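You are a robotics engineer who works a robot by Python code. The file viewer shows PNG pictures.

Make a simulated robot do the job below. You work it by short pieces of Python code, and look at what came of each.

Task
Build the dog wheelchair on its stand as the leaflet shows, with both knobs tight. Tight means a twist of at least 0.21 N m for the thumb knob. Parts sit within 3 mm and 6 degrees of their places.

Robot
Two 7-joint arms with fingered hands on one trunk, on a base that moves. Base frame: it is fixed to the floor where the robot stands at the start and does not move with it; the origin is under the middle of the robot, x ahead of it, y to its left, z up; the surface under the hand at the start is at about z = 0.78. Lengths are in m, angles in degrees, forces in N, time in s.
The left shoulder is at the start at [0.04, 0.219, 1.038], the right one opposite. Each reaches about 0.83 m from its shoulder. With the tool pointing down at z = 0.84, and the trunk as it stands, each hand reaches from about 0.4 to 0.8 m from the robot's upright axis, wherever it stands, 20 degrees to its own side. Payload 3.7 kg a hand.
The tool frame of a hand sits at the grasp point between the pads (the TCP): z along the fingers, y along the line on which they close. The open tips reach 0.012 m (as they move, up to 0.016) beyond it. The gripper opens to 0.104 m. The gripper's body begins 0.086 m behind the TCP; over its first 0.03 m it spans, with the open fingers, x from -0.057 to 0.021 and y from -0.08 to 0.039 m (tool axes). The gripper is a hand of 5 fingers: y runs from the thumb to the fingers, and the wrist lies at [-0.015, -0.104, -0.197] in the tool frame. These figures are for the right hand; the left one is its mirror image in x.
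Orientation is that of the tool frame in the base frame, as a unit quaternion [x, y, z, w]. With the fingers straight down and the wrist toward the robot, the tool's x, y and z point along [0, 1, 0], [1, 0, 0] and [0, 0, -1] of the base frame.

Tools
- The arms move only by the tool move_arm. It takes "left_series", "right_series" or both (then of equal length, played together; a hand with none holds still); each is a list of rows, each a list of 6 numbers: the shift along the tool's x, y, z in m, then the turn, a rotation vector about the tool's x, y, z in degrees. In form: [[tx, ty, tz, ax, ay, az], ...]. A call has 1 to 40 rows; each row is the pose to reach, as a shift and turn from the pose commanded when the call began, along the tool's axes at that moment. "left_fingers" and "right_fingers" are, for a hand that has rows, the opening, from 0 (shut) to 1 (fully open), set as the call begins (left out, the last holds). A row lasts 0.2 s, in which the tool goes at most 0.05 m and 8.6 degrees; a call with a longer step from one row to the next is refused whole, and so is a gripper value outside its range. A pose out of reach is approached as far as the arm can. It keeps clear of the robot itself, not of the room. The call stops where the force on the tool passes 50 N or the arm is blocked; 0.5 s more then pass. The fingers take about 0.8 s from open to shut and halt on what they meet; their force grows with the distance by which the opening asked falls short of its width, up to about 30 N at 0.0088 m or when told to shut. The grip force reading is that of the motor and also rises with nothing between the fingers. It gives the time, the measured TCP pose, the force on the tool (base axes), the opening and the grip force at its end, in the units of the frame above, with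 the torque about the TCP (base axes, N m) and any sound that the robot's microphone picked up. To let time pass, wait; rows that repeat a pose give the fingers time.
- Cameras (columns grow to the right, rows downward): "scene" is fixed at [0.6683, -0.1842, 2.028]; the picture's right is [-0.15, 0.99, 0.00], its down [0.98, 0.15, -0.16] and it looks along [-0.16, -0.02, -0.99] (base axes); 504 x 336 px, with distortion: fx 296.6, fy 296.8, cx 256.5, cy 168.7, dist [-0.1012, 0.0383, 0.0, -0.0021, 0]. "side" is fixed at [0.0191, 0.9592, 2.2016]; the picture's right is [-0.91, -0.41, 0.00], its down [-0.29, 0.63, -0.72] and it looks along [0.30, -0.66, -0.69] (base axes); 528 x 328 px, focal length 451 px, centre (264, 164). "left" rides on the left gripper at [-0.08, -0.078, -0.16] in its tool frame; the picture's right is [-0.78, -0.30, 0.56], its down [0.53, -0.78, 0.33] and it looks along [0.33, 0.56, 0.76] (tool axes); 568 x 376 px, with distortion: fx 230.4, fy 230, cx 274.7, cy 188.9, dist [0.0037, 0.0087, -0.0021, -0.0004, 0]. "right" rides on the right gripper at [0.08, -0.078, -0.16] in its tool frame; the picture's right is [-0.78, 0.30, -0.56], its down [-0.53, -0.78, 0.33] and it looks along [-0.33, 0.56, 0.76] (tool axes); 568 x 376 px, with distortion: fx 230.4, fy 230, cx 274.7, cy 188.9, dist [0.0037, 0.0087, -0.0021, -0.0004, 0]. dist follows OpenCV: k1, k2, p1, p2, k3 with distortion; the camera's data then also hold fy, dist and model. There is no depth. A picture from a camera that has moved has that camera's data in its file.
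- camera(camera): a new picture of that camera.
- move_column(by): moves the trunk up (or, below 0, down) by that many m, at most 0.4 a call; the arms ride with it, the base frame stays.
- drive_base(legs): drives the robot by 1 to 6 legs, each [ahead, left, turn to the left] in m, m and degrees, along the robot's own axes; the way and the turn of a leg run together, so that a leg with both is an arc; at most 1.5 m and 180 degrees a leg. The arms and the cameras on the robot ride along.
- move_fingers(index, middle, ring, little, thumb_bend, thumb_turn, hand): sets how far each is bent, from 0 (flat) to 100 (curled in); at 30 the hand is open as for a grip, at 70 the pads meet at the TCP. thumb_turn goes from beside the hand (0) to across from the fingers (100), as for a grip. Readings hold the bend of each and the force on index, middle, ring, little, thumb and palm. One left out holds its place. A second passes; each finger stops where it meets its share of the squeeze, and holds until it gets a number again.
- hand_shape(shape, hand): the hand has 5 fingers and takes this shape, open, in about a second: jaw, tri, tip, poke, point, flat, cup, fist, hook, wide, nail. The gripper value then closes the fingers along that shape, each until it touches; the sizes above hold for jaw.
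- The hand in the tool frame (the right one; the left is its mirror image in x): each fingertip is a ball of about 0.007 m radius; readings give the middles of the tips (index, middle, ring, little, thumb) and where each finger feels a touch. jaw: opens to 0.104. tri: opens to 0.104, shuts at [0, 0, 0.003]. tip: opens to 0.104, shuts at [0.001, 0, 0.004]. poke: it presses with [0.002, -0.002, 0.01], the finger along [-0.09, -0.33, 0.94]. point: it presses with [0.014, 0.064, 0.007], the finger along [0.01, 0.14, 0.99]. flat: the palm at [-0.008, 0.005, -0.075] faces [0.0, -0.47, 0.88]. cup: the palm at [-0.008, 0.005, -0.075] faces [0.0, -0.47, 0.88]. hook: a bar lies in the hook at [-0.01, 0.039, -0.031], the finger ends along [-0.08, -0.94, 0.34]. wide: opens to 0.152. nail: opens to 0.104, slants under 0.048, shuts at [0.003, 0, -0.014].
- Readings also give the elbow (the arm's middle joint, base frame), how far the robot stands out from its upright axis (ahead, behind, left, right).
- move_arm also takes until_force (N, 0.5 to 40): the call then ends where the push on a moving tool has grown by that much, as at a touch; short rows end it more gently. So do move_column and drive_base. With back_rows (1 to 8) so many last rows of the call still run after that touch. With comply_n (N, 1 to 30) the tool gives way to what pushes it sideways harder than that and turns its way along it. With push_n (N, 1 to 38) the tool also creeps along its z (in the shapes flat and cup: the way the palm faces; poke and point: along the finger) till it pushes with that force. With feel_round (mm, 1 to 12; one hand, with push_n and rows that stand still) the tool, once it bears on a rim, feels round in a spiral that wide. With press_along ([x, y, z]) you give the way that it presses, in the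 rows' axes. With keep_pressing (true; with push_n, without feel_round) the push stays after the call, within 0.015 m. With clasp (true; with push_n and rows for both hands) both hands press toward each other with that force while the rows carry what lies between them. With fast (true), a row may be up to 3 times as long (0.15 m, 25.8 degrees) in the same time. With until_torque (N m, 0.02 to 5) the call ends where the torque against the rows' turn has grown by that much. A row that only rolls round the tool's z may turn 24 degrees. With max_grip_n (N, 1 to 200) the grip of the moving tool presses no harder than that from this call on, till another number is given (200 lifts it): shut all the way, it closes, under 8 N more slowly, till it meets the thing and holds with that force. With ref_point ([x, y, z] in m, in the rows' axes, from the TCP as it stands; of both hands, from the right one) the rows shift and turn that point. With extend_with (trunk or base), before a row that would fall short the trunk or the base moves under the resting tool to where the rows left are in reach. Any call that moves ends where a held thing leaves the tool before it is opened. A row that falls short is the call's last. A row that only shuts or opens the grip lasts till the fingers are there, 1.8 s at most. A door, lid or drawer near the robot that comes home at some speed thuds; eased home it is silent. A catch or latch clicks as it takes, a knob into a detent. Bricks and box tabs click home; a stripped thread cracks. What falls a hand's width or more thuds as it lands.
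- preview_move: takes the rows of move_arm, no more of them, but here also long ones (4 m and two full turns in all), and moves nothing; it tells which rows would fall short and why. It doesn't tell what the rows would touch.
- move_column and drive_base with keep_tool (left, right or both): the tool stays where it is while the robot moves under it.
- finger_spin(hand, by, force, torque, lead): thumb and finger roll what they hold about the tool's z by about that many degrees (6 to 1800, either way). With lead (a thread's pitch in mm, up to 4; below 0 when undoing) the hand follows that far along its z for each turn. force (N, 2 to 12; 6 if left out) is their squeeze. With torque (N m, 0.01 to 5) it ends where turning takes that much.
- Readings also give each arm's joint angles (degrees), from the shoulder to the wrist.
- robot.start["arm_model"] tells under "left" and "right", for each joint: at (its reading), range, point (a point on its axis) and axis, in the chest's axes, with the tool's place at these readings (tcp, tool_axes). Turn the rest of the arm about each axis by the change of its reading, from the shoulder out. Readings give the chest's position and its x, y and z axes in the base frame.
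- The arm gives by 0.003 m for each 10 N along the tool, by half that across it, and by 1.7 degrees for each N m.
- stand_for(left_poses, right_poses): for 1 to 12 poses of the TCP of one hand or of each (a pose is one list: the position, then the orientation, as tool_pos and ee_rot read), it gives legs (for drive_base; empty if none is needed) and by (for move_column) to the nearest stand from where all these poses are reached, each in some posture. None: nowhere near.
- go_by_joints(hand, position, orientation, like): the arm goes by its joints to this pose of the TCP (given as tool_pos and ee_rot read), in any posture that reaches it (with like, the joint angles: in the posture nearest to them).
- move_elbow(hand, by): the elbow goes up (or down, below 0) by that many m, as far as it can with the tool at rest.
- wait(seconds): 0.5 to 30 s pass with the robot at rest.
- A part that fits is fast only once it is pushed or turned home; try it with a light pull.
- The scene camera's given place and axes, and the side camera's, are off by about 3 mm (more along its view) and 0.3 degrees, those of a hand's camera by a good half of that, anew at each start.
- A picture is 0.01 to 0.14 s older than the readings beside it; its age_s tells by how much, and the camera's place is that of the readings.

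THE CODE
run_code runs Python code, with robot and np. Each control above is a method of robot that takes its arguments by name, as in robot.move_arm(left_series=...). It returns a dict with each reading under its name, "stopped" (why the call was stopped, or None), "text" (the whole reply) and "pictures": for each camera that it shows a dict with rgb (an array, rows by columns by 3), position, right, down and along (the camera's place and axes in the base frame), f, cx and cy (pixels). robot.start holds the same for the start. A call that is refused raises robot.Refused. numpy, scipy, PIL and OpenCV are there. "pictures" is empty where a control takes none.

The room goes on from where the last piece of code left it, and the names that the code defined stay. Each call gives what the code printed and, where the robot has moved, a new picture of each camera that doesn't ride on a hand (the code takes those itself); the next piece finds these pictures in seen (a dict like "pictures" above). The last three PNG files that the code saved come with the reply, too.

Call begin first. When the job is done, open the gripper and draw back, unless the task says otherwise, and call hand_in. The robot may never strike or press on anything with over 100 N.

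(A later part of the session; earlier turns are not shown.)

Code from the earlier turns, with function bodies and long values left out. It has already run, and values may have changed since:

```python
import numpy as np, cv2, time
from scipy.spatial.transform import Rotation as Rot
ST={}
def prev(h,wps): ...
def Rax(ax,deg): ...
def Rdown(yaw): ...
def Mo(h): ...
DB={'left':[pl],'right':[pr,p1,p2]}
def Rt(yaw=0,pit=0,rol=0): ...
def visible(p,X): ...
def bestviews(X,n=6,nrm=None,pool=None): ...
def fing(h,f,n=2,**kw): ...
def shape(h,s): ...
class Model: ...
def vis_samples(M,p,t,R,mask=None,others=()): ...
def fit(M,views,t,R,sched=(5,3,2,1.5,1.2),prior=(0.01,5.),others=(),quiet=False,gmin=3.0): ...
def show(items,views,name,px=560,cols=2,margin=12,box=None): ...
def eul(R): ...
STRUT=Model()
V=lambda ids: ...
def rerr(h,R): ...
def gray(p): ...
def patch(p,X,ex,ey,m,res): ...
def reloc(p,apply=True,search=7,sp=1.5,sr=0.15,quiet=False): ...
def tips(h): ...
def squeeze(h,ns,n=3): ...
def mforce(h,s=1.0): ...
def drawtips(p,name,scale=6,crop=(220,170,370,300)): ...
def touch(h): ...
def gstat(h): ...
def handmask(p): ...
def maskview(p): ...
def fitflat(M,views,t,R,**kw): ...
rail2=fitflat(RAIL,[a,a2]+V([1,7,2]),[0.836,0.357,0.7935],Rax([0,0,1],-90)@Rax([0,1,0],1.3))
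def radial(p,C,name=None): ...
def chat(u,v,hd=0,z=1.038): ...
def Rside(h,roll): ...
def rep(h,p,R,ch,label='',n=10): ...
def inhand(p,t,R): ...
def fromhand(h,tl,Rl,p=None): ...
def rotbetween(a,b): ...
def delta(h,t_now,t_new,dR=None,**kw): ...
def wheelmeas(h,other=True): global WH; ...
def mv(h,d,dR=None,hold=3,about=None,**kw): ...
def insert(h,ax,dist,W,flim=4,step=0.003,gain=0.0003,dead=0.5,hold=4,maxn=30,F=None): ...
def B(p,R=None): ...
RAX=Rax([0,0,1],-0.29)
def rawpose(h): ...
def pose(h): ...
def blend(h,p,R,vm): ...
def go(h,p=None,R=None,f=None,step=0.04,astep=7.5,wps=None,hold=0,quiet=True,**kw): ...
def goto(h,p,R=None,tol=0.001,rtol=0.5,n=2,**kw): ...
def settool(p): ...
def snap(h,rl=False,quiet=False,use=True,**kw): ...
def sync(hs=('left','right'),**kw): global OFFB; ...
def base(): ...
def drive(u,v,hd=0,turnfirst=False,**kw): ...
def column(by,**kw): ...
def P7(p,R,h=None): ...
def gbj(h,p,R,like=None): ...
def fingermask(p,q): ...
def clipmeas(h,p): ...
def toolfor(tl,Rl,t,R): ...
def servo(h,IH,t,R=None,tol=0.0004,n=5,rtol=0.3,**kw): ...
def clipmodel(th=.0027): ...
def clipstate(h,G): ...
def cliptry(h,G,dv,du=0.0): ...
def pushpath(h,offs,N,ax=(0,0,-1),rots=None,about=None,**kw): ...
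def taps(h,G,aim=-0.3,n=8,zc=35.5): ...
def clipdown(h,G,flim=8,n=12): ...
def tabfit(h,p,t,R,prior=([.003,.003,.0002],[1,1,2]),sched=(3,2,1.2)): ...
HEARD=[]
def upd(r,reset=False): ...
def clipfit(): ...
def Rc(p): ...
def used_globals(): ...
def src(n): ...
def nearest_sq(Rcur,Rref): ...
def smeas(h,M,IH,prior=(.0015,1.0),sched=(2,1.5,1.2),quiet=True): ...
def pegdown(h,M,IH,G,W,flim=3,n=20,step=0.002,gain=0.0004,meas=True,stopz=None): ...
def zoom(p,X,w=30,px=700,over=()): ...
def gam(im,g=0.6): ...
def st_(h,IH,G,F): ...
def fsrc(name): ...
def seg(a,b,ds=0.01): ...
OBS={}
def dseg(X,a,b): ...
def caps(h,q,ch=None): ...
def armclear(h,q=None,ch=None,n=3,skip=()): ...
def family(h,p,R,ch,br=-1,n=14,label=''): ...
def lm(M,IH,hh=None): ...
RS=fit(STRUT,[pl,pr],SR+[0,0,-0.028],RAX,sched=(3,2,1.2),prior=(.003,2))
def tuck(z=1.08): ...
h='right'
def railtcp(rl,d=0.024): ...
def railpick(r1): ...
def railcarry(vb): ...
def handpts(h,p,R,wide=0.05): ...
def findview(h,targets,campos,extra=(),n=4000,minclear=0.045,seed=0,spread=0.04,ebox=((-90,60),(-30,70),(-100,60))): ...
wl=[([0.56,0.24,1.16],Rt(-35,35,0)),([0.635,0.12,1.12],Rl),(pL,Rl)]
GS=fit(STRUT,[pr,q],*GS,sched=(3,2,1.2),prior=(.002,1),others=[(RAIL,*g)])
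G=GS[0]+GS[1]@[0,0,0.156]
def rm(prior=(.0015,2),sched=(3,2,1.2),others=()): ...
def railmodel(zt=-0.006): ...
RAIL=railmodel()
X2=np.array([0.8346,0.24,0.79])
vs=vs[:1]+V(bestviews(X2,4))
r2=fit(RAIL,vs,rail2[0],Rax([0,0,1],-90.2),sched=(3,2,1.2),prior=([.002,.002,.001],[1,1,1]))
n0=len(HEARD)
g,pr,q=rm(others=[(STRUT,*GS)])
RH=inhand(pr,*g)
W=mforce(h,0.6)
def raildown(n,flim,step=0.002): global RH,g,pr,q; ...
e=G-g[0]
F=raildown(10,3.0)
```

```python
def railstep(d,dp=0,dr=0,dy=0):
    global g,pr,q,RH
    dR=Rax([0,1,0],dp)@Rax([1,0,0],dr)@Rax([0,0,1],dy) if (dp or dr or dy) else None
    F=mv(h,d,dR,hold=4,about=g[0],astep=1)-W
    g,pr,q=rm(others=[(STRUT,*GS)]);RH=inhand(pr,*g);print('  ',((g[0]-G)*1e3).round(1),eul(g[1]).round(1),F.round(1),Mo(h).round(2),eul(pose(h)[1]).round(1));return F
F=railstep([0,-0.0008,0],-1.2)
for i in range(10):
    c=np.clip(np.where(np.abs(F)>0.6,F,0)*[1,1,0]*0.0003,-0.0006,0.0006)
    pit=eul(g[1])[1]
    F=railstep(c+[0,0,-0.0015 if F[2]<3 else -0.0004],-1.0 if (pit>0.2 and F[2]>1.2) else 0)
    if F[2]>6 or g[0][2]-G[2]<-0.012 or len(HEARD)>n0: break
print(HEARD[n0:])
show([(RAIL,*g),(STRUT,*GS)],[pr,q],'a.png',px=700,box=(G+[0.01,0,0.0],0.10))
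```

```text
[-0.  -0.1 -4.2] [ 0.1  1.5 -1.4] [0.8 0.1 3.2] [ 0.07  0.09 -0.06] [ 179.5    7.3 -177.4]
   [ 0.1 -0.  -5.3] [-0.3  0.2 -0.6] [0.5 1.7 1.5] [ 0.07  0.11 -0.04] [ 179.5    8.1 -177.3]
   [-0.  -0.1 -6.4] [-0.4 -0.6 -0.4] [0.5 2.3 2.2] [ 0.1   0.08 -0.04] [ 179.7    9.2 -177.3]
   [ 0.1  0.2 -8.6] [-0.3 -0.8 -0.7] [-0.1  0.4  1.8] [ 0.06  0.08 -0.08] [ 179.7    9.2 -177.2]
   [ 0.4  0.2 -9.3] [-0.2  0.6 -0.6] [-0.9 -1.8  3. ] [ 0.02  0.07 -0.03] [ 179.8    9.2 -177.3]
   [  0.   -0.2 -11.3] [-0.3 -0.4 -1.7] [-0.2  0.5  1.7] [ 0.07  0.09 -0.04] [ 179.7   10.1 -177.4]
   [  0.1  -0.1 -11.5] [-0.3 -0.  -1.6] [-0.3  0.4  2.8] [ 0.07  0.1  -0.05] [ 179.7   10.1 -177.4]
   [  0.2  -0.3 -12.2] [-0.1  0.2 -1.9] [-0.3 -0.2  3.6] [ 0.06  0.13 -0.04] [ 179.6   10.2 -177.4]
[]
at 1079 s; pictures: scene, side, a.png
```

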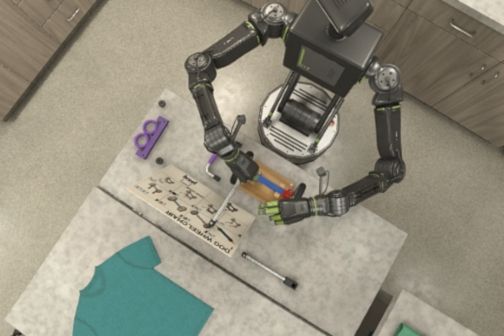

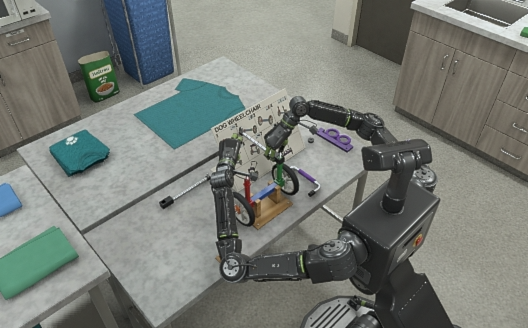

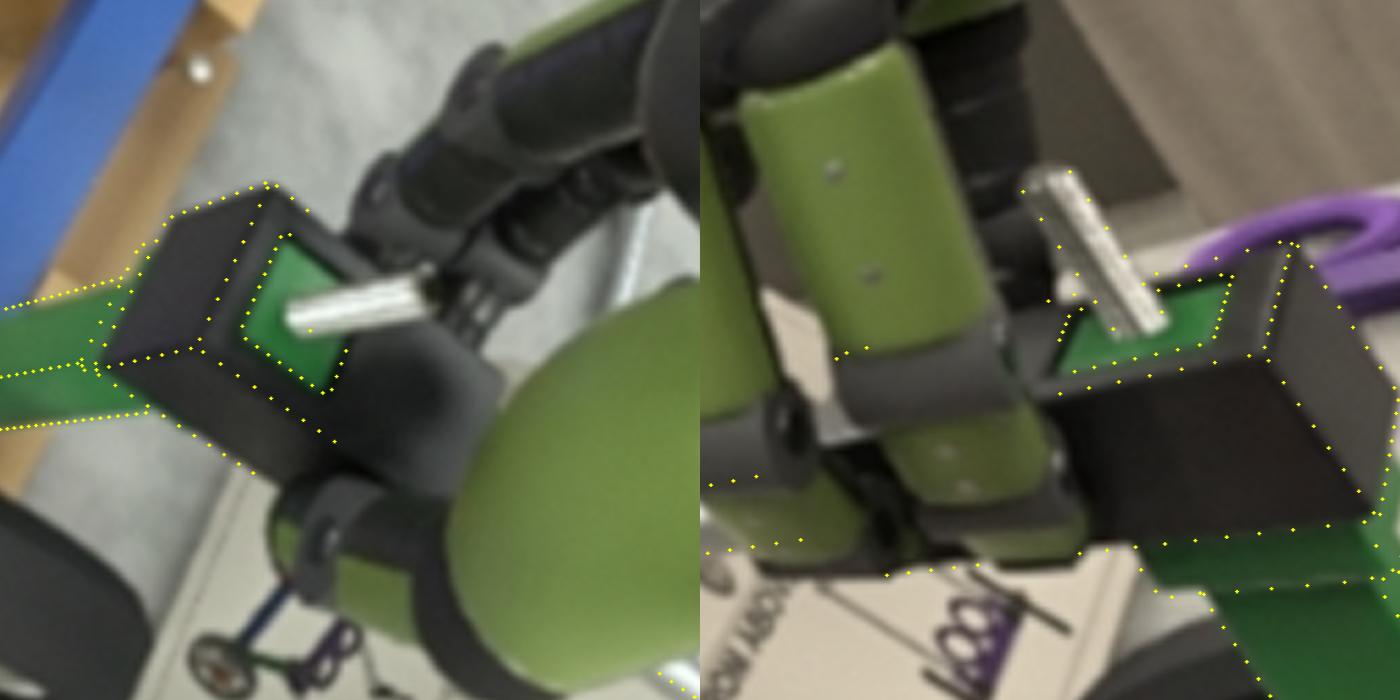

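```python
for i in range(5):
    F=railstep([0,0,-0.001],-0.8)
    print(ST['right_finger forces'])
    if F[2]>7.5 or len(HEARD)>n0: break
print(HEARD[n0:])
show([(RAIL,*g),(STRUT,*GS)],[pr,q],'a.png',px=700,box=(G+[0.01,0,0.0],0.10))
```

```text
[  0.2  -0.4 -12.2] [-0.   0.4 -1.9] [-0.2 -0.2  4.9] [ 0.06  0.08 -0.04] [ 179.6   11.  -177.4]
[11.1, 9.3, 0.1, 0.0, 20.3, 0.0]
   [ -0.1  -0.7 -12.1] [ 0.   0.6 -2.1] [ 0.4 -0.2  5.1] [ 0.1   0.07 -0.02] [ 179.5   11.7 -177.4]
[10.5, 10.2, 0.0, 0.1, 20.3, 0.1]
   [ -0.1  -0.5 -11.9] [ 0.2  0.4 -2.4] [-0.   0.   5.3] [ 0.05  0.07 -0.03] [ 179.7   12.6 -177.2]
[10.8, 10.2, 0.0, 0.0, 20.9, 0.1]
   [ -0.1  -0.6 -11.9] [ 0.1  0.6 -2.4] [0.6 0.2 6.7] [ 0.07  0.09 -0.02] [ 179.6   13.5 -177.3]
[11.0, 10.1, 0.1, 0.1, 20.9, 0.0]
   [ -0.1  -0.5 -11.8] [ 0.2  0.5 -2.8] [ 0.2 -0.5  6.7] [-0.    0.09  0.  ] [ 179.6   14.2 -177.4]
[10.7, 10.0, 0.1, 0.0, 21.0, 0.0]
[]
at 1084 s; pictures: scene, side, a.png
```

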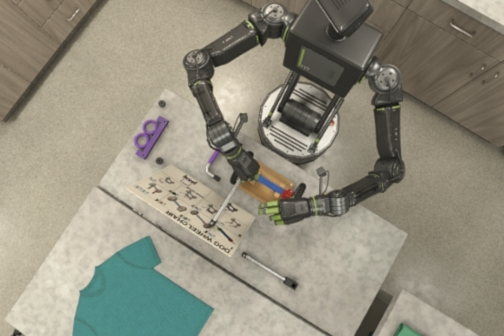

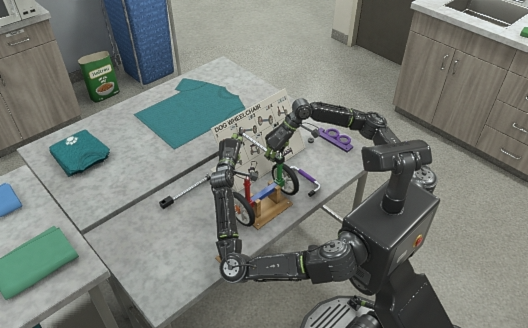

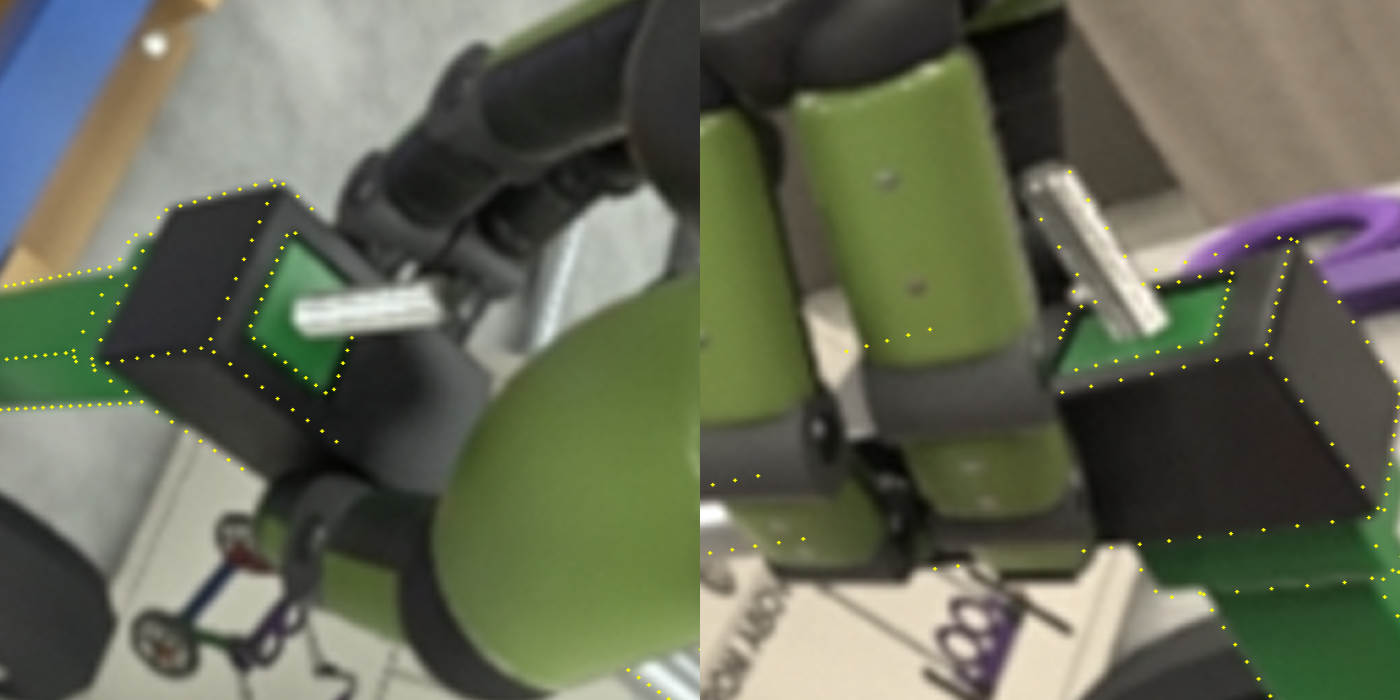

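```python
for i in range(6):
    F=railstep([0,0,0.0012],0.8)
    if F[2]<1.8: break
fing(h,0.45,4);gstat(h)
g,pr,q=rm(others=[(STRUT,*GS)]);print(((g[0]-G)*1e3).round(1),eul(g[1]))
tc=G+[0,0,-0.012+0.0035+0.002]
goto(h,tc,Rdown(90),step=0.005,astep=3)
pr=snap('right',True);pl=snap('left',True);q=dict(pl);fingermask(q,pr)
g=fit(RAIL,[pr,q],*g,sched=(3,2,1.2),prior=(.001,1),others=[(STRUT,*GS)]);print(((g[0]-G)*1e3).round(1),eul(g[1]),(pr['tool'][0]-g[0])*1e3)
show([(RAIL,*g),(STRUT,*GS)],[pr,q],'a.png',px=700,box=(G+[0.01,0,0.0],0.10))
```

```text
[  0.2  -0.6 -11.9] [ 0.2  0.6 -2.8] [-0.6 -1.3  6.3] [0.  0.1 0. ] [ 179.6   13.5 -177.3]
   [  0.6  -0.5 -12. ] [-0.4  1.1 -2.2] [-0.5 -1.4  5.9] [0.01 0.08 0.02] [ 179.6   12.7 -177.3]
   [  0.5  -0.4 -12. ] [-0.4  1.  -2.3] [-0.  -0.7  4.3] [0.04 0.03 0.03] [ 179.7   12.  -177.2]
   [ -0.  -0. -12.] [-0.2  0.9 -1.5] [-0.1 -0.3  4.3] [ 0.03  0.03 -0.04] [ 179.6   11.3 -177.2]
   [  0.2  -0.4 -12.3] [ 0.1  1.  -1.2] [ 0.3 -0.3  2.5] [ 0.03 -0.01 -0.05] [ 179.6   10.4 -177.2]
   [  0.2  -0.2 -12.2] [ 0.2  0.7 -1.3] [-0.  -0.7 -0.3] [-0.03 -0.01  0.01] [ 179.6    9.6 -177.3]
right t 1092.8 z 1.0027 gap 0.0468 ff [0.0, 0.1, 0.0, 0.1, 0.0] tips [[9, 30, 4], [-9, 30, 4], [0, -31, 3]] touch None F [-0.4 -0.2  0. ] M [0.   0.   0.01] 
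[ -0.3  -0.3 -11.9] [-0.36  0.85 -1.98]
right at [ 0.5466 -0.0259  1.0036] err [ 0.   0.3 -0.4] [-0.1  0.1  0.1] F [ 0.3 -0.3 -0.2] gap 0.0468 q [91, 24, -69, 72, 108, -82, -39]
reloc right n 42 med 0.12 dx [ 0.41 -0.64  0.57 -0.01 -0.02 -0.02]
reloc left n 137 med 0.07 dx [-1.33 -0.61 -1.07 -0.07  0.06  0.  ]
fit n 250 med 0.45 inl 0.54 t [ 0.5462 -0.0264  0.9989] d [-0.08  0.06  0.38  1.06  0.    0.08] sd [0.06 0.1  0.11 0.39 0.06 0.08]
[ -0.4  -0.2 -11.5] [-0.26  0.85 -0.92] [-0.4085  1.4494  3.9426]
at 1094 s; pictures: scene, side, a.png
```

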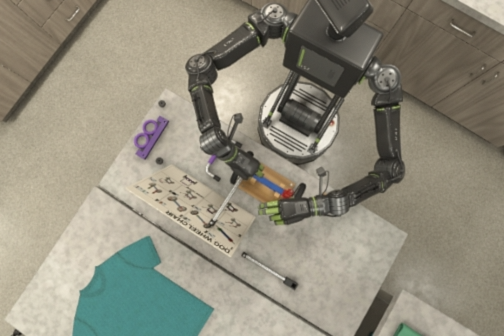

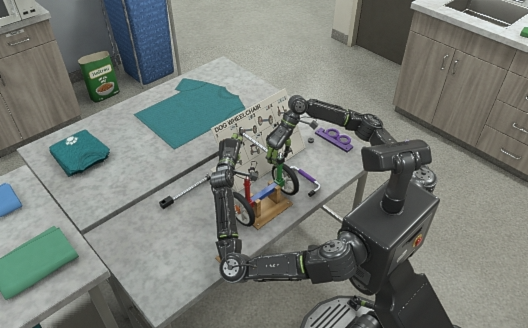

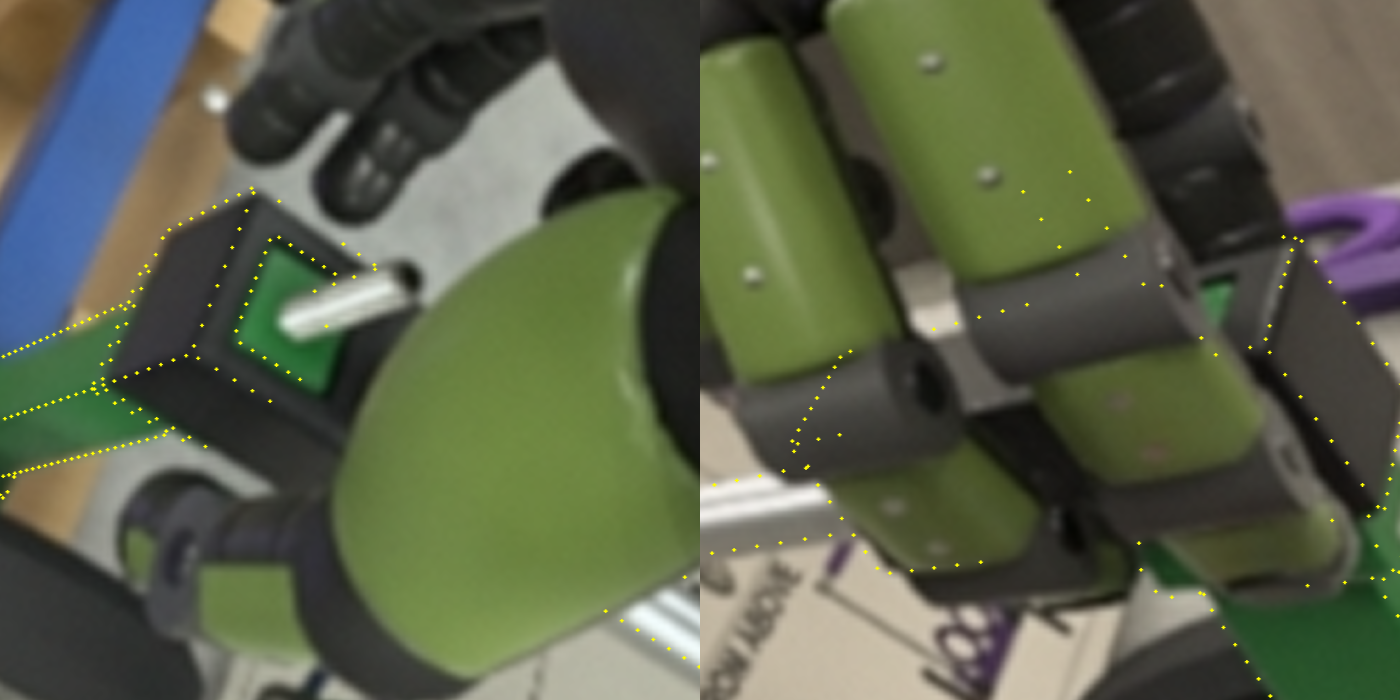

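```python
mv(h,[0.002,-0.001,0.002],hold=2)
W=mforce(h,0.6)
squeeze(h,[4],6);squeeze(h,[10,20],3)
def rpose():
    global g,pr,q
    pr=snap('right',True,quiet=True);q=dict(snap('left',True,quiet=True));fingermask(q,pr)
    g=fit(RAIL,[pr,q],*g,sched=(2,1.2),prior=(.001,0.7),others=[(STRUT,*GS)],quiet=True);return ((g[0]-G)*1e3).round(1),eul(g[1]).round(1)
F=np.zeros(3)
for i in range(10):
    c=np.clip(np.where(np.abs(F)>0.6,F,0)*[1,1,0]*0.0003,-0.0006,0.0006)
    F=mv(h,c+[0,0,-0.0015],hold=4)-W;print(F.round(1),rpose())
    if F[2]>12 or len(HEARD)>n0: break
print(HEARD[n0:])
```

```text
right t 1098.0 z 1.0053 gap 0.0231 ff [2.4, 2.5, 0.0, 0.0, 3.8] tips [[9, 19, 4], [-9, 18, 4], [0, -21, 3]] touch [[8.9, 12.7, 4.2], [-9.6, 13.1, 3.4], [-0.1, -15.0, 2.9]] F [0.2 1.7 0.6] M [ 0.03 -0.01 -0.01] 
right t 1098.7 z 1.0053 gap 0.0222 ff [5.9, 4.9, 0.1, 0.0, 9.6] tips [[10, 19, 4], [-9, 18, 4], [0, -20, 3]] touch [[8.5, 13.1, 2.9], [-8.5, 12.6, 3.7], [-0.4, -14.7, 3.0]] F [ 0.2  0.8 -0.1] M [0.01 0.   0.02] 
right t 1099.4 z 1.0053 gap 0.02 ff [10.7, 9.0, 0.1, 0.0, 18.7] tips [[10, 17, 3], [-8, 17, 4], [0, -20, 3]] touch [[9.4, 12.8, 3.5], [-9.3, 12.8, 3.6], [0.1, -15.8, 3.6]] F [ 0.4  0.8 -0.4] M [ 0.02  0.01 -0.02] 
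[0.4 2.2 1.7] (array([ -0.8,  -0.3, -11.4]), array([-0.1,  0.6, -0.1]))
[0.3 1.3 3.9] (array([ -0.7,  -0.2, -11.5]), array([-0.1,  0.6,  0.2]))
[0.5 1.  6.9] (array([ -0.7,  -0.3, -11.8]), array([-0. ,  0.1,  0.6]))
[0.1 0.2 8.9] (array([ -0.7,  -0.3, -11.9]), array([ 0. , -0.2,  0.4]))
[ 0.9  0.5 12. ] (array([ -1.1,  -0.2, -12. ]), array([-0.1, -0.4,  0.2]))
[]
at 1105 s; pictures: scene, side
```

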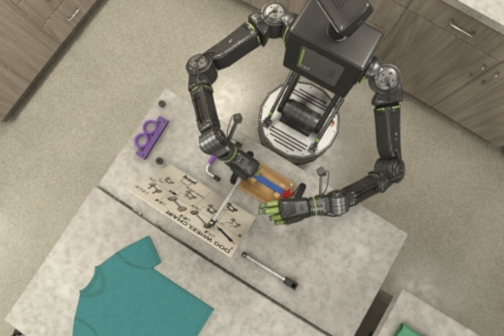

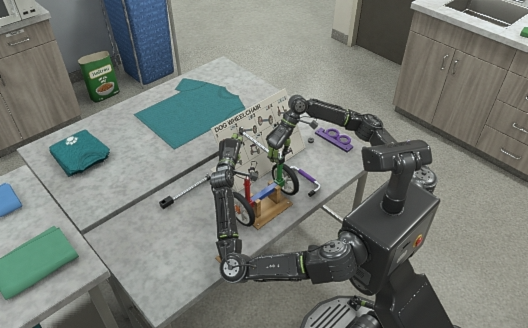

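```python
for i in range(8):
    F=mv(h,[0,0,0.0016],hold=3)-W;print(F.round(1))
    if F[2]<1.5: break
fing(h,0.45,4);gstat(h)
p0,R0=pose(h)
go(h,p0+[0,0,0.07],R0,step=0.01,hold=1)
print(rpose())
RA1=g
show([(RAIL,*g),(STRUT,*GS)],[pr,q],'a.png',px=700,box=(G+[0.01,0,0.0],0.10))
go(h,p0+[0,0,0.14],R0,step=0.02)
go('left',wps=[([0.63,0.13,1.13],None),([0.54,0.26,1.16],Rt(-30,30,0)),B([0.42,0.33,1.14],Rt(0,0,-10))],step=0.03)
OBS['railG']=(seg(G+[0,0,-0.015],G+[0.235,0,-0.018]),0.015)
```

```text
[0.5 0.3 8.2]
[ 0.7 -0.   4.9]
[0.5 0.1 4.7]
[1.3 0.2 1.7]
[ 0.1  0.2 -2. ]
right t 1111.5 z 1.0076 gap 0.0474 ff [0.0, 0.1, 0.1, 0.0, 0.0] tips [[9, 30, 4], [-9, 31, 4], [1, -32, 2]] touch None F [-0.2  0.1  0.2] M [-0.02  0.03 -0.02] 
(array([ -0.4,  -0.4, -12. ]), array([ 0.1,  0.3, -0.8]))
at 1118 s; pictures: scene, side, a.png
```

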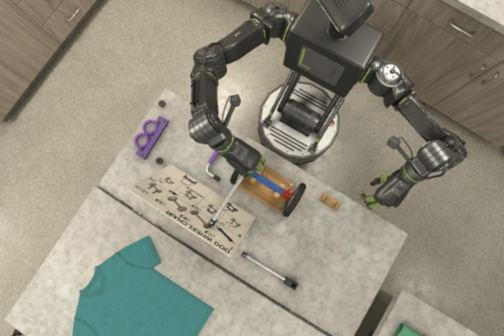

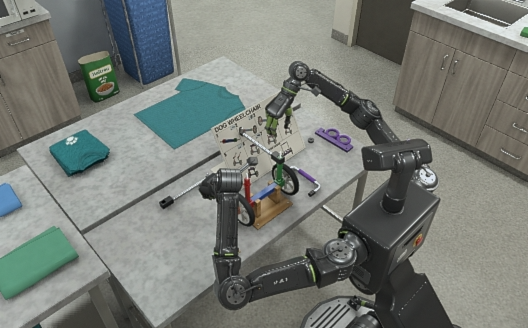

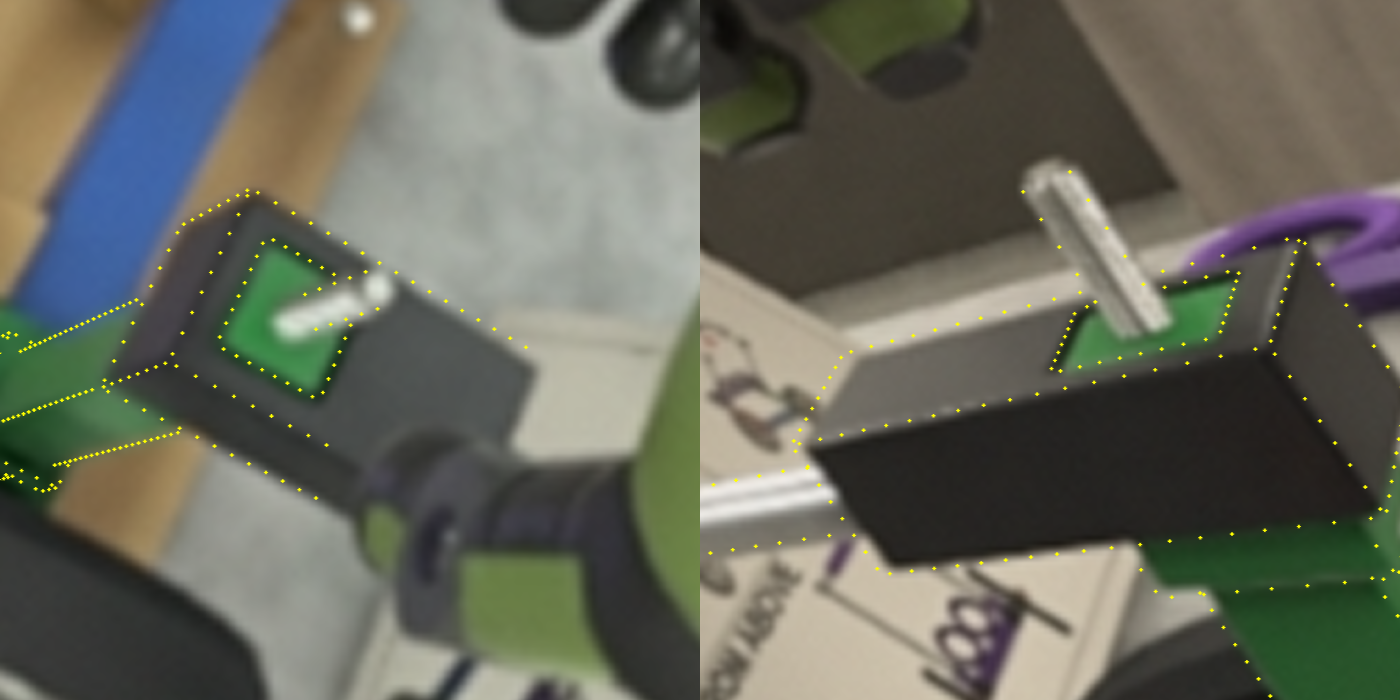

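```python
go(h,*B([0.46,-0.2,1.16],Rdown(10)),step=0.03)
drive(-0.04,0.62,15);drive(0.09,0.62,15)
fing('right',0.42,3,max_grip_n=4)
rail2=(np.array([0.835,0.3556,0.7925]),Rax([0,0,1],-90.2))
tp,tR=railtcp(rail2)
wps=[([0.70,0.42,1.10],tR),(tp+[-0.04,0.02,0.2],tR),(tp+[0,0,0.08],tR)]
x=prev(h,wps+[(tp,tR)])
for w_ in wps:
    go(h,*w_,step=0.03,hold=1);print(pose(h)[0],ST['right_joint angles'],armclear(h))
pr,=sync(('right',))
r1=fitflat(RAIL,[pr],*rail2);print(eul(r1[1]))
show([(RAIL,*r1)],[pr],'a.png',px=700,margin=15)
```

```text
base [-0.038   0.5972 14.6   ] 
base [ 0.09    0.6193 14.5   ] 
every row is in reach
right fingertips at the last pose, as now bent (base frame): [[0.927, -0.018, 0.793], [0.92, -0.034, 0.793], [0.881, -0.035, 0.852], [0.876, -0.045, 0.859], [0.87, -0.003, 0.794]]
[0.699  0.4194 1.1002] [112.0, 57.6, -81.8, 90.6, 75.0, -90.9, 44.8] [(127, 'upper', 'red'), (135, 'fore', 'red'), (196, 'upper', 'wheelL')]
[0.7946 0.3509 0.9966] [100.6, 57.0, -86.4, 70.7, 73.3, -71.1, 30.1] [(95, 'fore', 'red'), (95, 'upper', 'red'), (155, 'upper', 'wheelL')]
[0.8351 0.3319 0.8756] [86.1, 52.6, -86.9, 57.4, 73.4, -54.1, 24.9] [(64, 'fore', 'red'), (76, 'upper', 'red'), (110, 'fore', 'wheelL')]
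reloc right n 16 med 0.49 dx [ 0.15  0.51  1.45  0.02  0.   -0.04]
OFFB [0.4 0.7 0.6]
fit n 216 med 0.27 inl 0.77 t [0.8347 0.3554 0.7924] d [-0.33 -0.19 -0.06  0.01  0.14  0.35] sd [0.09 0.11 0.19 0.09 0.17 0.05]
[-89.85   0.01  -0.14]
at 1134 s; pictures: scene, side, a.png
```

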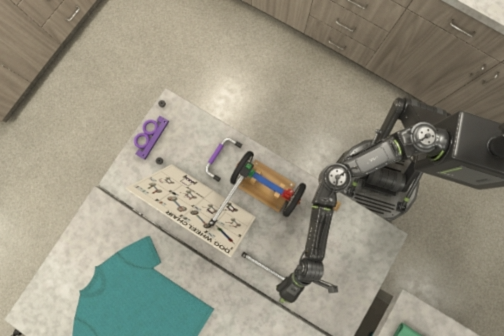

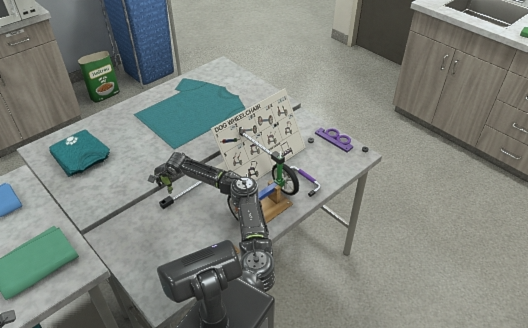

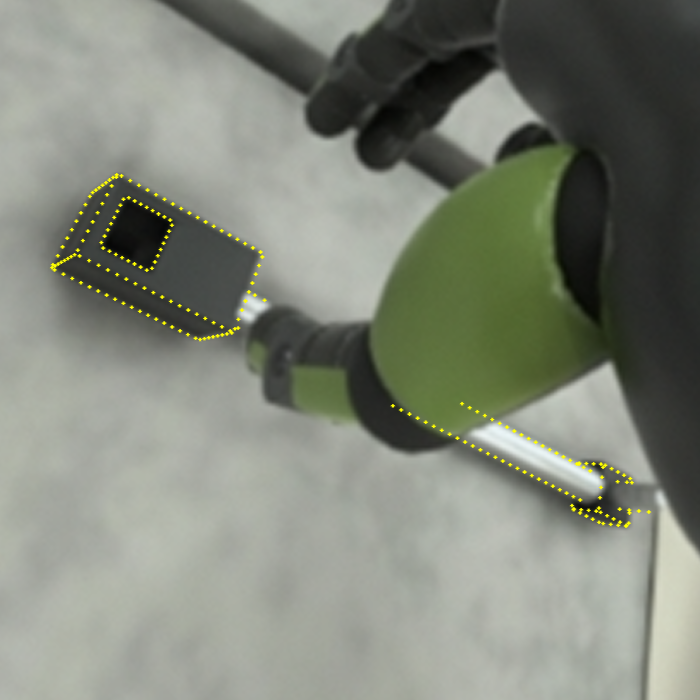

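```python
RH=railpick(r1)
```

```text
right at [0.8348 0.3317 0.8216] err [0.1 0.3 0.1] [0.  0.  0.1] F [-0.3  0.3  0. ] gap 0.044 q [80, 52, -86, 55, 73, -48, 24]
fit n 139 med 0.12 inl 0.81 t [0.8347 0.3553 0.7923] d [ 0.04 -0.15 -0.14  0.14  0.01 -0.  ] sd [0.13 0.1  0.27 0.17 0.18 0.09]
[  0.683   -0.6912 -25.8474]
[ 0.1732  0.3646 -0.05  ] [0.8352 0.3308 0.7959] [(61, 'fore', 'red'), (73, 'upper', 'red'), (73, 'fore', 'wheelL')]
right t 1139.9 z 0.7959 gap 0.0241 ff [2.3, 2.4, 0.0, 0.0, 4.7] tips [[9, 18, 5], [-8, 18, 4], [0, -22, 3]] touch [[9.4, 12.4, 4.9], [-8.1, 12.5, 4.1], [-0.3, -15.8, 2.3]] F [-0.7 -1.  -0.7] M [ 0.01 -0.03  0.  ] 
right t 1140.6 z 0.7959 gap 0.0223 ff [5.0, 4.8, 0.0, 0.0, 9.9] tips [[9, 17, 4], [-8, 18, 4], [0, -21, 3]] touch [[8.2, 12.0, 4.2], [-9.3, 12.2, 3.1], [-0.1, -16.0, 2.9]] F [ 0.2 -1.2  0. ] M [ 0.   -0.03  0.01] 
right t 1141.4 z 0.7959 gap 0.0201 ff [9.5, 9.3, 0.0, 0.0, 18.9] tips [[9, 16, 4], [-8, 18, 4], [0, -20, 3]] touch [[9.2, 12.1, 4.2], [-8.7, 13.8, 4.3], [-0.3, -15.2, 3.1]] F [-0.5  0.8  0.3] M [ 0.04 -0.01 -0.03] 
fit n 90 med 0.21 inl 0.88 t [0.8338 0.3545 0.7918] d [-0.91 -0.75 -0.51  0.01 -0.25  1.78] sd [0.3  0.17 0.6  0.35 0.43 0.18]
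[24.5063 -0.7639  3.3525] [-88.07   0.16   0.1 ]
right t 1142.5 z 0.8076 gap 0.0199 ff [9.8, 9.0, 0.0, 0.1, 18.9] tips [[9, 16, 4], [-8, 18, 4], [0, -20, 3]] touch [[9.4, 12.6, 3.9], [-9.2, 12.6, 4.0], [0.1, -15.5, 3.2]] F [ 0.5 -0.2 -0.6] M [ 0.04 -0.03  0.03] 
right t 1144.4 z 0.8378 gap 0.02 ff [10.1, 8.7, 0.1, 0.0, 18.7] tips [[8, 17, 4], [-8, 18, 4], [0, -20, 3]] touch [[8.1, 12.8, 4.1], [-8.1, 13.7, 4.4], [0.2, -15.3, 2.3]] F [-0.4 -0.7 -0.2] M [ 0.03 -0.02  0.  ] 
[-0.2907  0.0739 -0.89  ]
fit n 90 med 0.24 inl 0.74 t [0.8327 0.3561 0.8362] d [-0.4   0.01  1.61 -1.16 -1.87 -0.71] sd [0.34 0.21 0.72 0.42 0.47 0.2 ]
[-88.68   0.59   2.15]
[24.5079 -1.1576  1.738 ]
at 1144 s; pictures: scene, side, a.png
```

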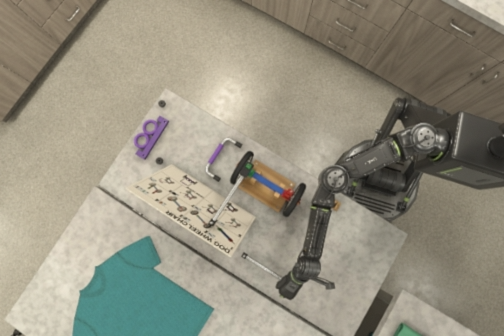

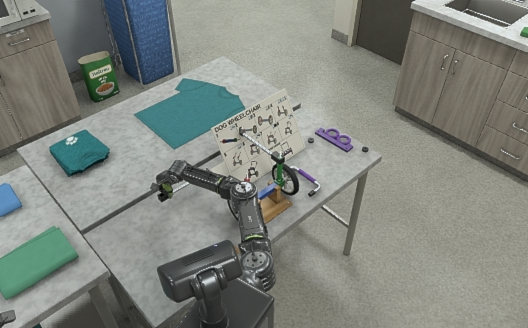

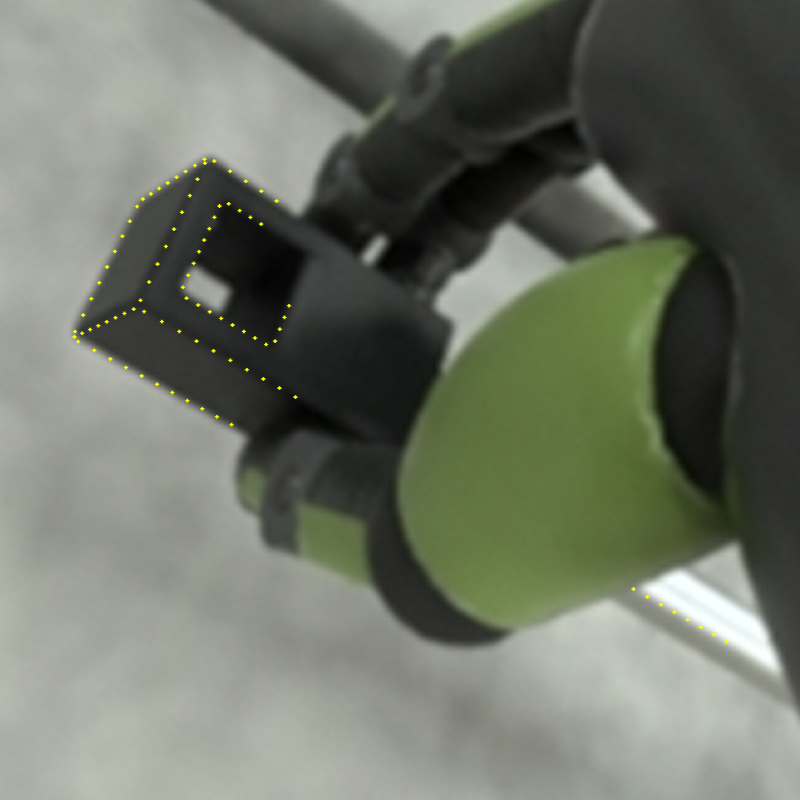

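```python
mv(h,[-0.01,0.03,0.03],step=0.01,hold=0)
railcarry(0.17)
pl,pr=sync()
Gg=G.copy();GSg=GS
GS=RS;G=RS[0]+RS[1]@[0,0,0.156];print(G)
dv=np.array([0,0.17,0])
wl2=[(np.array(p_)+dv,R_) for p_,R_ in wl]
x=prev('left',wl2)
for w_ in wl2: go('left',*w_,step=0.025,hold=1);print(armclear('left',n=1))
tp,tR=toolfor(*RH,G+[0,0,0.06],RAX);print(tp,eul(tR))
go(h,tp,tR,step=0.012,hold=2);print(armclear(h))
pl=snap('left',True);pr=snap('right',True);q=dict(pl);fingermask(q,pr)
g=fit(RAIL,[pr,q],*fromhand(h,*RH,p=pr),sched=(6,4,3,2,1.2),prior=(.002,3));print(eul(g[1]));RH=inhand(pr,*g);print(RH[0]*1e3)
GS=fit(STRUT,[pr,q],np.array([0.5465,0.1438,0.8545]),RAX,sched=(3,2,1.2),prior=(.002,1),others=[(RAIL,*g)]);print(eul(GS[1]),GS[0]+GS[1]@[0,0,0.156])
show([(RAIL,*g),(STRUT,*GS)],[pr,q],'a.png',px=700,box=(G+[0.02,0,0.03],0.16));show([(RAIL,*g)],[q],'b.png',px=900,margin=10)
```

```text
every row is in reach
right fingertips at the last pose, as now bent (base frame): [[0.844, 0.429, 1.136], [0.861, 0.426, 1.136], [0.873, 0.403, 1.205], [0.884, 0.398, 1.211], [0.845, 0.391, 1.137]]
[0.8256 0.361  0.9997] [99.4, 50.4, -84.8, 59.5, 73.8, -69.5, 24.4] [(101, 'upper', 'red')]
[0.6618 0.5022 1.1212] [112.3, 53.5, -77.9, 91.6, 89.4, -85.9, 24.7] [(131, 'upper', 'red')]
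[0.6232 0.7048 1.1405] [106.6, 17.2, -67.6, 52.2, 114.2, -94.7, -41.6] [(250, 'upper', 'red')]
right t 1156.0 z 1.1405 gap 0.0187 ff [10.0, 8.7, 0.0, 0.0, 18.6] tips [[9, 17, 4], [-9, 16, 4], [0, -20, 3]] touch [[9.9, 11.2, 3.8], [-8.4, 12.7, 4.3], [0.1, -15.2, 3.2]] F [ 0.1  0.1 -0.4] M [-0.    0.05  0.  ] 
base [-0.0296  0.6011 14.7   ] 
base [0.0136 0.1717 0.7   ] 
right t 1161.7 z 1.1407 gap 0.0188 ff [10.3, 9.7, 0.0, 0.0, 20.0] tips [[8, 17, 3], [-10, 16, 4], [0, -20, 3]] touch [[7.6, 14.2, 3.8], [-10.5, 11.9, 3.8], [-0.1, -14.8, 3.5]] F [ 0.5  0.3 -0.7] M [0.01 0.07 0.  ] 
[0.5526 0.1254 1.1407] [0.4342 0.5054 1.142 ] [(179, 'fore', 'green'), (192, 'upper', 'green'), (205, 'hand', 'red')] [(368, 'upper', 'table'), (379, 'fore', 'table'), (419, 'cam', 'red')]
reloc left n 78 med 0.15 dx [ 0.03  0.27 -1.07 -0.09 -0.04 -0.  ]
reloc right n 53 med 0.16 dx [-0.07 -0.74  0.75  0.01 -0.02  0.  ]
OFFB [0.5 0.4 0.6]
[0.5478 0.1431 1.0104]
every row is in reach
left fingertips at the last pose, as now bent (base frame): [[0.694, -0.017, 1.083], [0.71, -0.012, 1.083], [0.706, 0.055, 1.1], [0.715, 0.063, 1.103], [0.692, 0.015, 1.049]]
[(305, 'upper', 'table')]
[(208, 'upper', 'table')]
[(187, 'upper', 'table')]
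[0.5722 0.1439 1.0725] [ 178.93    0.91 -178.  ]
[(130, 'fore', 'green'), (138, 'hand', 'red'), (150, 'wrist', 'red')]
reloc left n 81 med 0.1 dx [-1.29 -1.62 -0.22 -0.06  0.06 -0.06]
reloc right n 40 med 0.2 dx [ 0.46 -0.56  0.11  0.02 -0.04 -0.04]
fit n 228 med 0.38 inl 0.59 t [0.5477 0.1421 1.0719] d [ 0.25 -0.39  1.14 -0.64  0.3  -0.66] sd [0.08 0.09 0.07 0.34 0.06 0.08]
[-0.79  0.39 -0.83]
[24.2403 -1.5897  0.6217]
fit n 314 med 0.35 inl 0.62 t [0.5466 0.1424 0.854 ] d [ 0.15 -1.36 -0.5  -0.32  0.05 -0.29] sd [0.15 0.21 0.12 0.11 0.07 0.3 ]
[-0.58  0.05 -0.32] [0.5468 0.1433 1.01  ]
at 1170 s; pictures: scene, side, a.png, b.png
```

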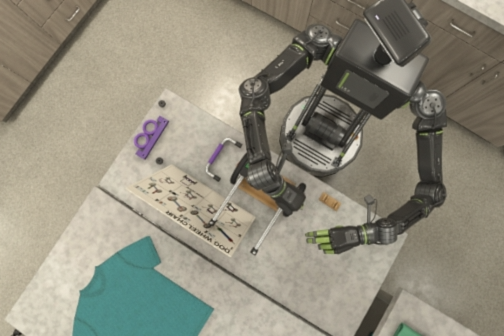

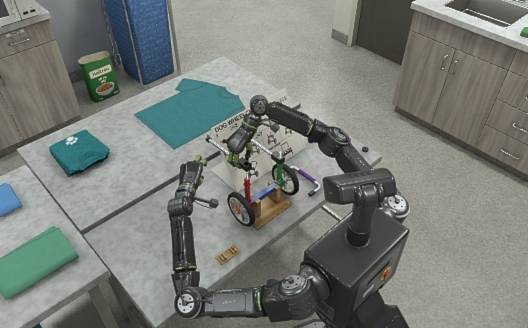

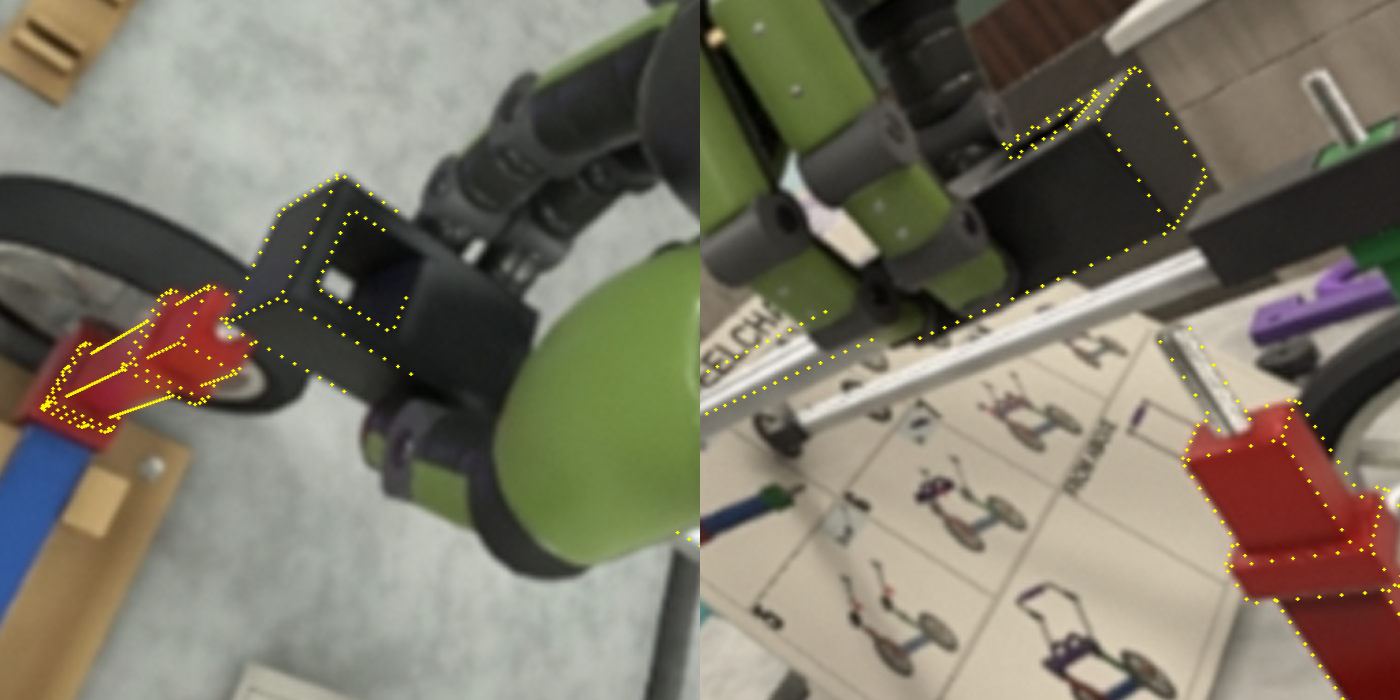

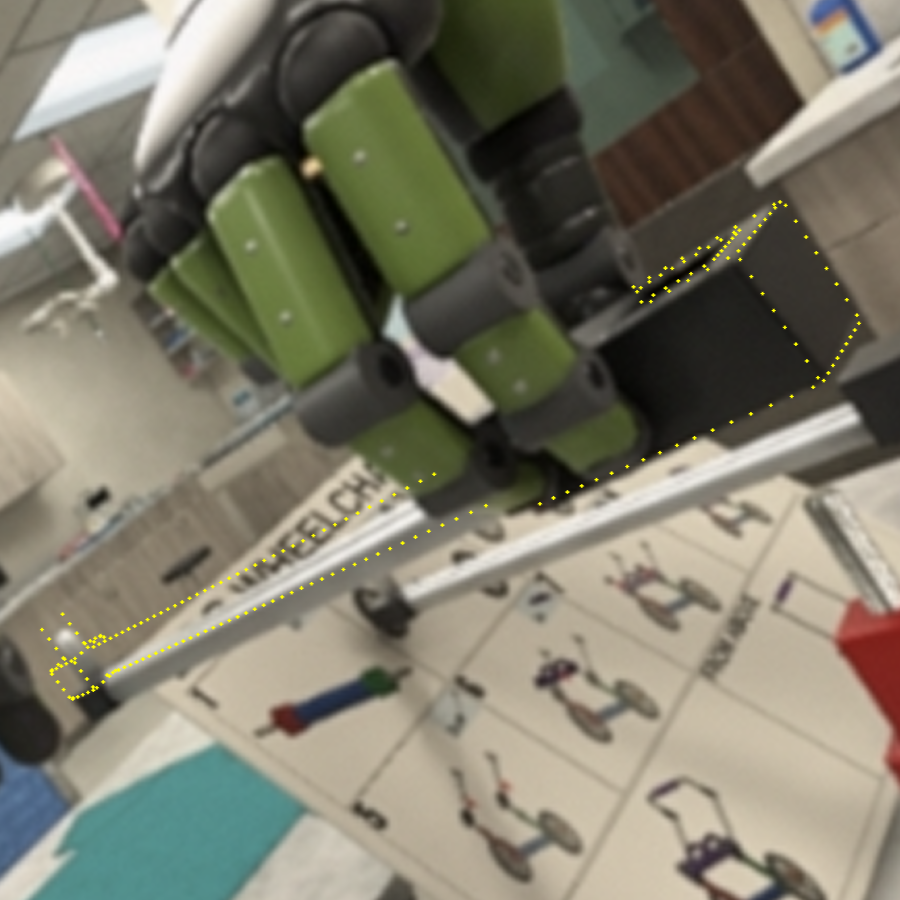

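```python
G=GS[0]+GS[1]@[0,0,0.156]
g=fit(RAIL,[pr,q],g[0],g[1]@Rax([0,1,0],2.4),sched=(3,2,1.2),prior=(.002,3));print(eul(g[1]));RH=inhand(pr,*g)
show([(RAIL,*g)],[q],'b.png',px=700,margin=10)
RG=Rax([0,0,1],0.0)@Rax([0,1,0],-0.3)
delta(h,g[0],G+[0,0,0.047],RG@g[1].T,hold=2,step=0.006)
g,pr,q=rm();RH=inhand(pr,*g);print(((g[0]-G)*1e3).round(1),eul(g[1]),RH[0]*1e3)
for i in range(3):
    dR=RG@g[1].T;an=np.degrees(np.linalg.norm(Rot.from_matrix(dR).as_rotvec()))
    e=G+[0,0,0.016]-g[0]
    if np.linalg.norm(e[:2])<0.0005 and abs(e[2])<0.0012 and an<0.9: break
    r=delta(h,g[0],G+[0,0,0.016],dR if an>0.7 else None,hold=2,step=0.005,until_force=2.5)
    g,pr,q=rm(others=[(STRUT,*GS)]);RH=inhand(pr,*g);print(((g[0]-G)*1e3).round(1),eul(g[1]),RH[0]*1e3)
show([(RAIL,*g),(STRUT,*GS)],[pr,q],'a.png',px=700,box=(G+[0.01,0,0.01],0.10));show([(RAIL,*g)],[q],'c.png',px=700,margin=10);print(armclear(h))
```

```text
fit n 289 med 0.33 inl 0.6 t [0.5471 0.1423 1.0713] d [-0.54  0.25 -0.53  1.16  0.87 -0.56] sd [0.08 0.08 0.06 0.3  0.04 0.07]
[-1.31  3.67  0.31]
[-0.5  0.4 47.7] [-0.03 -0.26 -0.64] [24.8577 -1.3873  1.0039]
[ 0.7 -0.5 16.5] [-0.07 -0.41 -1.08] [24.3132 -1.3527  1.1322]
[ 0.2  0.5 15.8] [ 0.01 -0.19 -1.03] [24.136  -1.4457  1.3087]
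[ 0.6 -0.6 15. ] [ 0.02 -0.27  0.3 ] [24.3972 -1.4084  1.0856]
[(94, 'hand', 'red'), (99, 'fore', 'green'), (108, 'wrist', 'red')]
at 1175 s; pictures: scene, side, b.png, a.png, c.png
```

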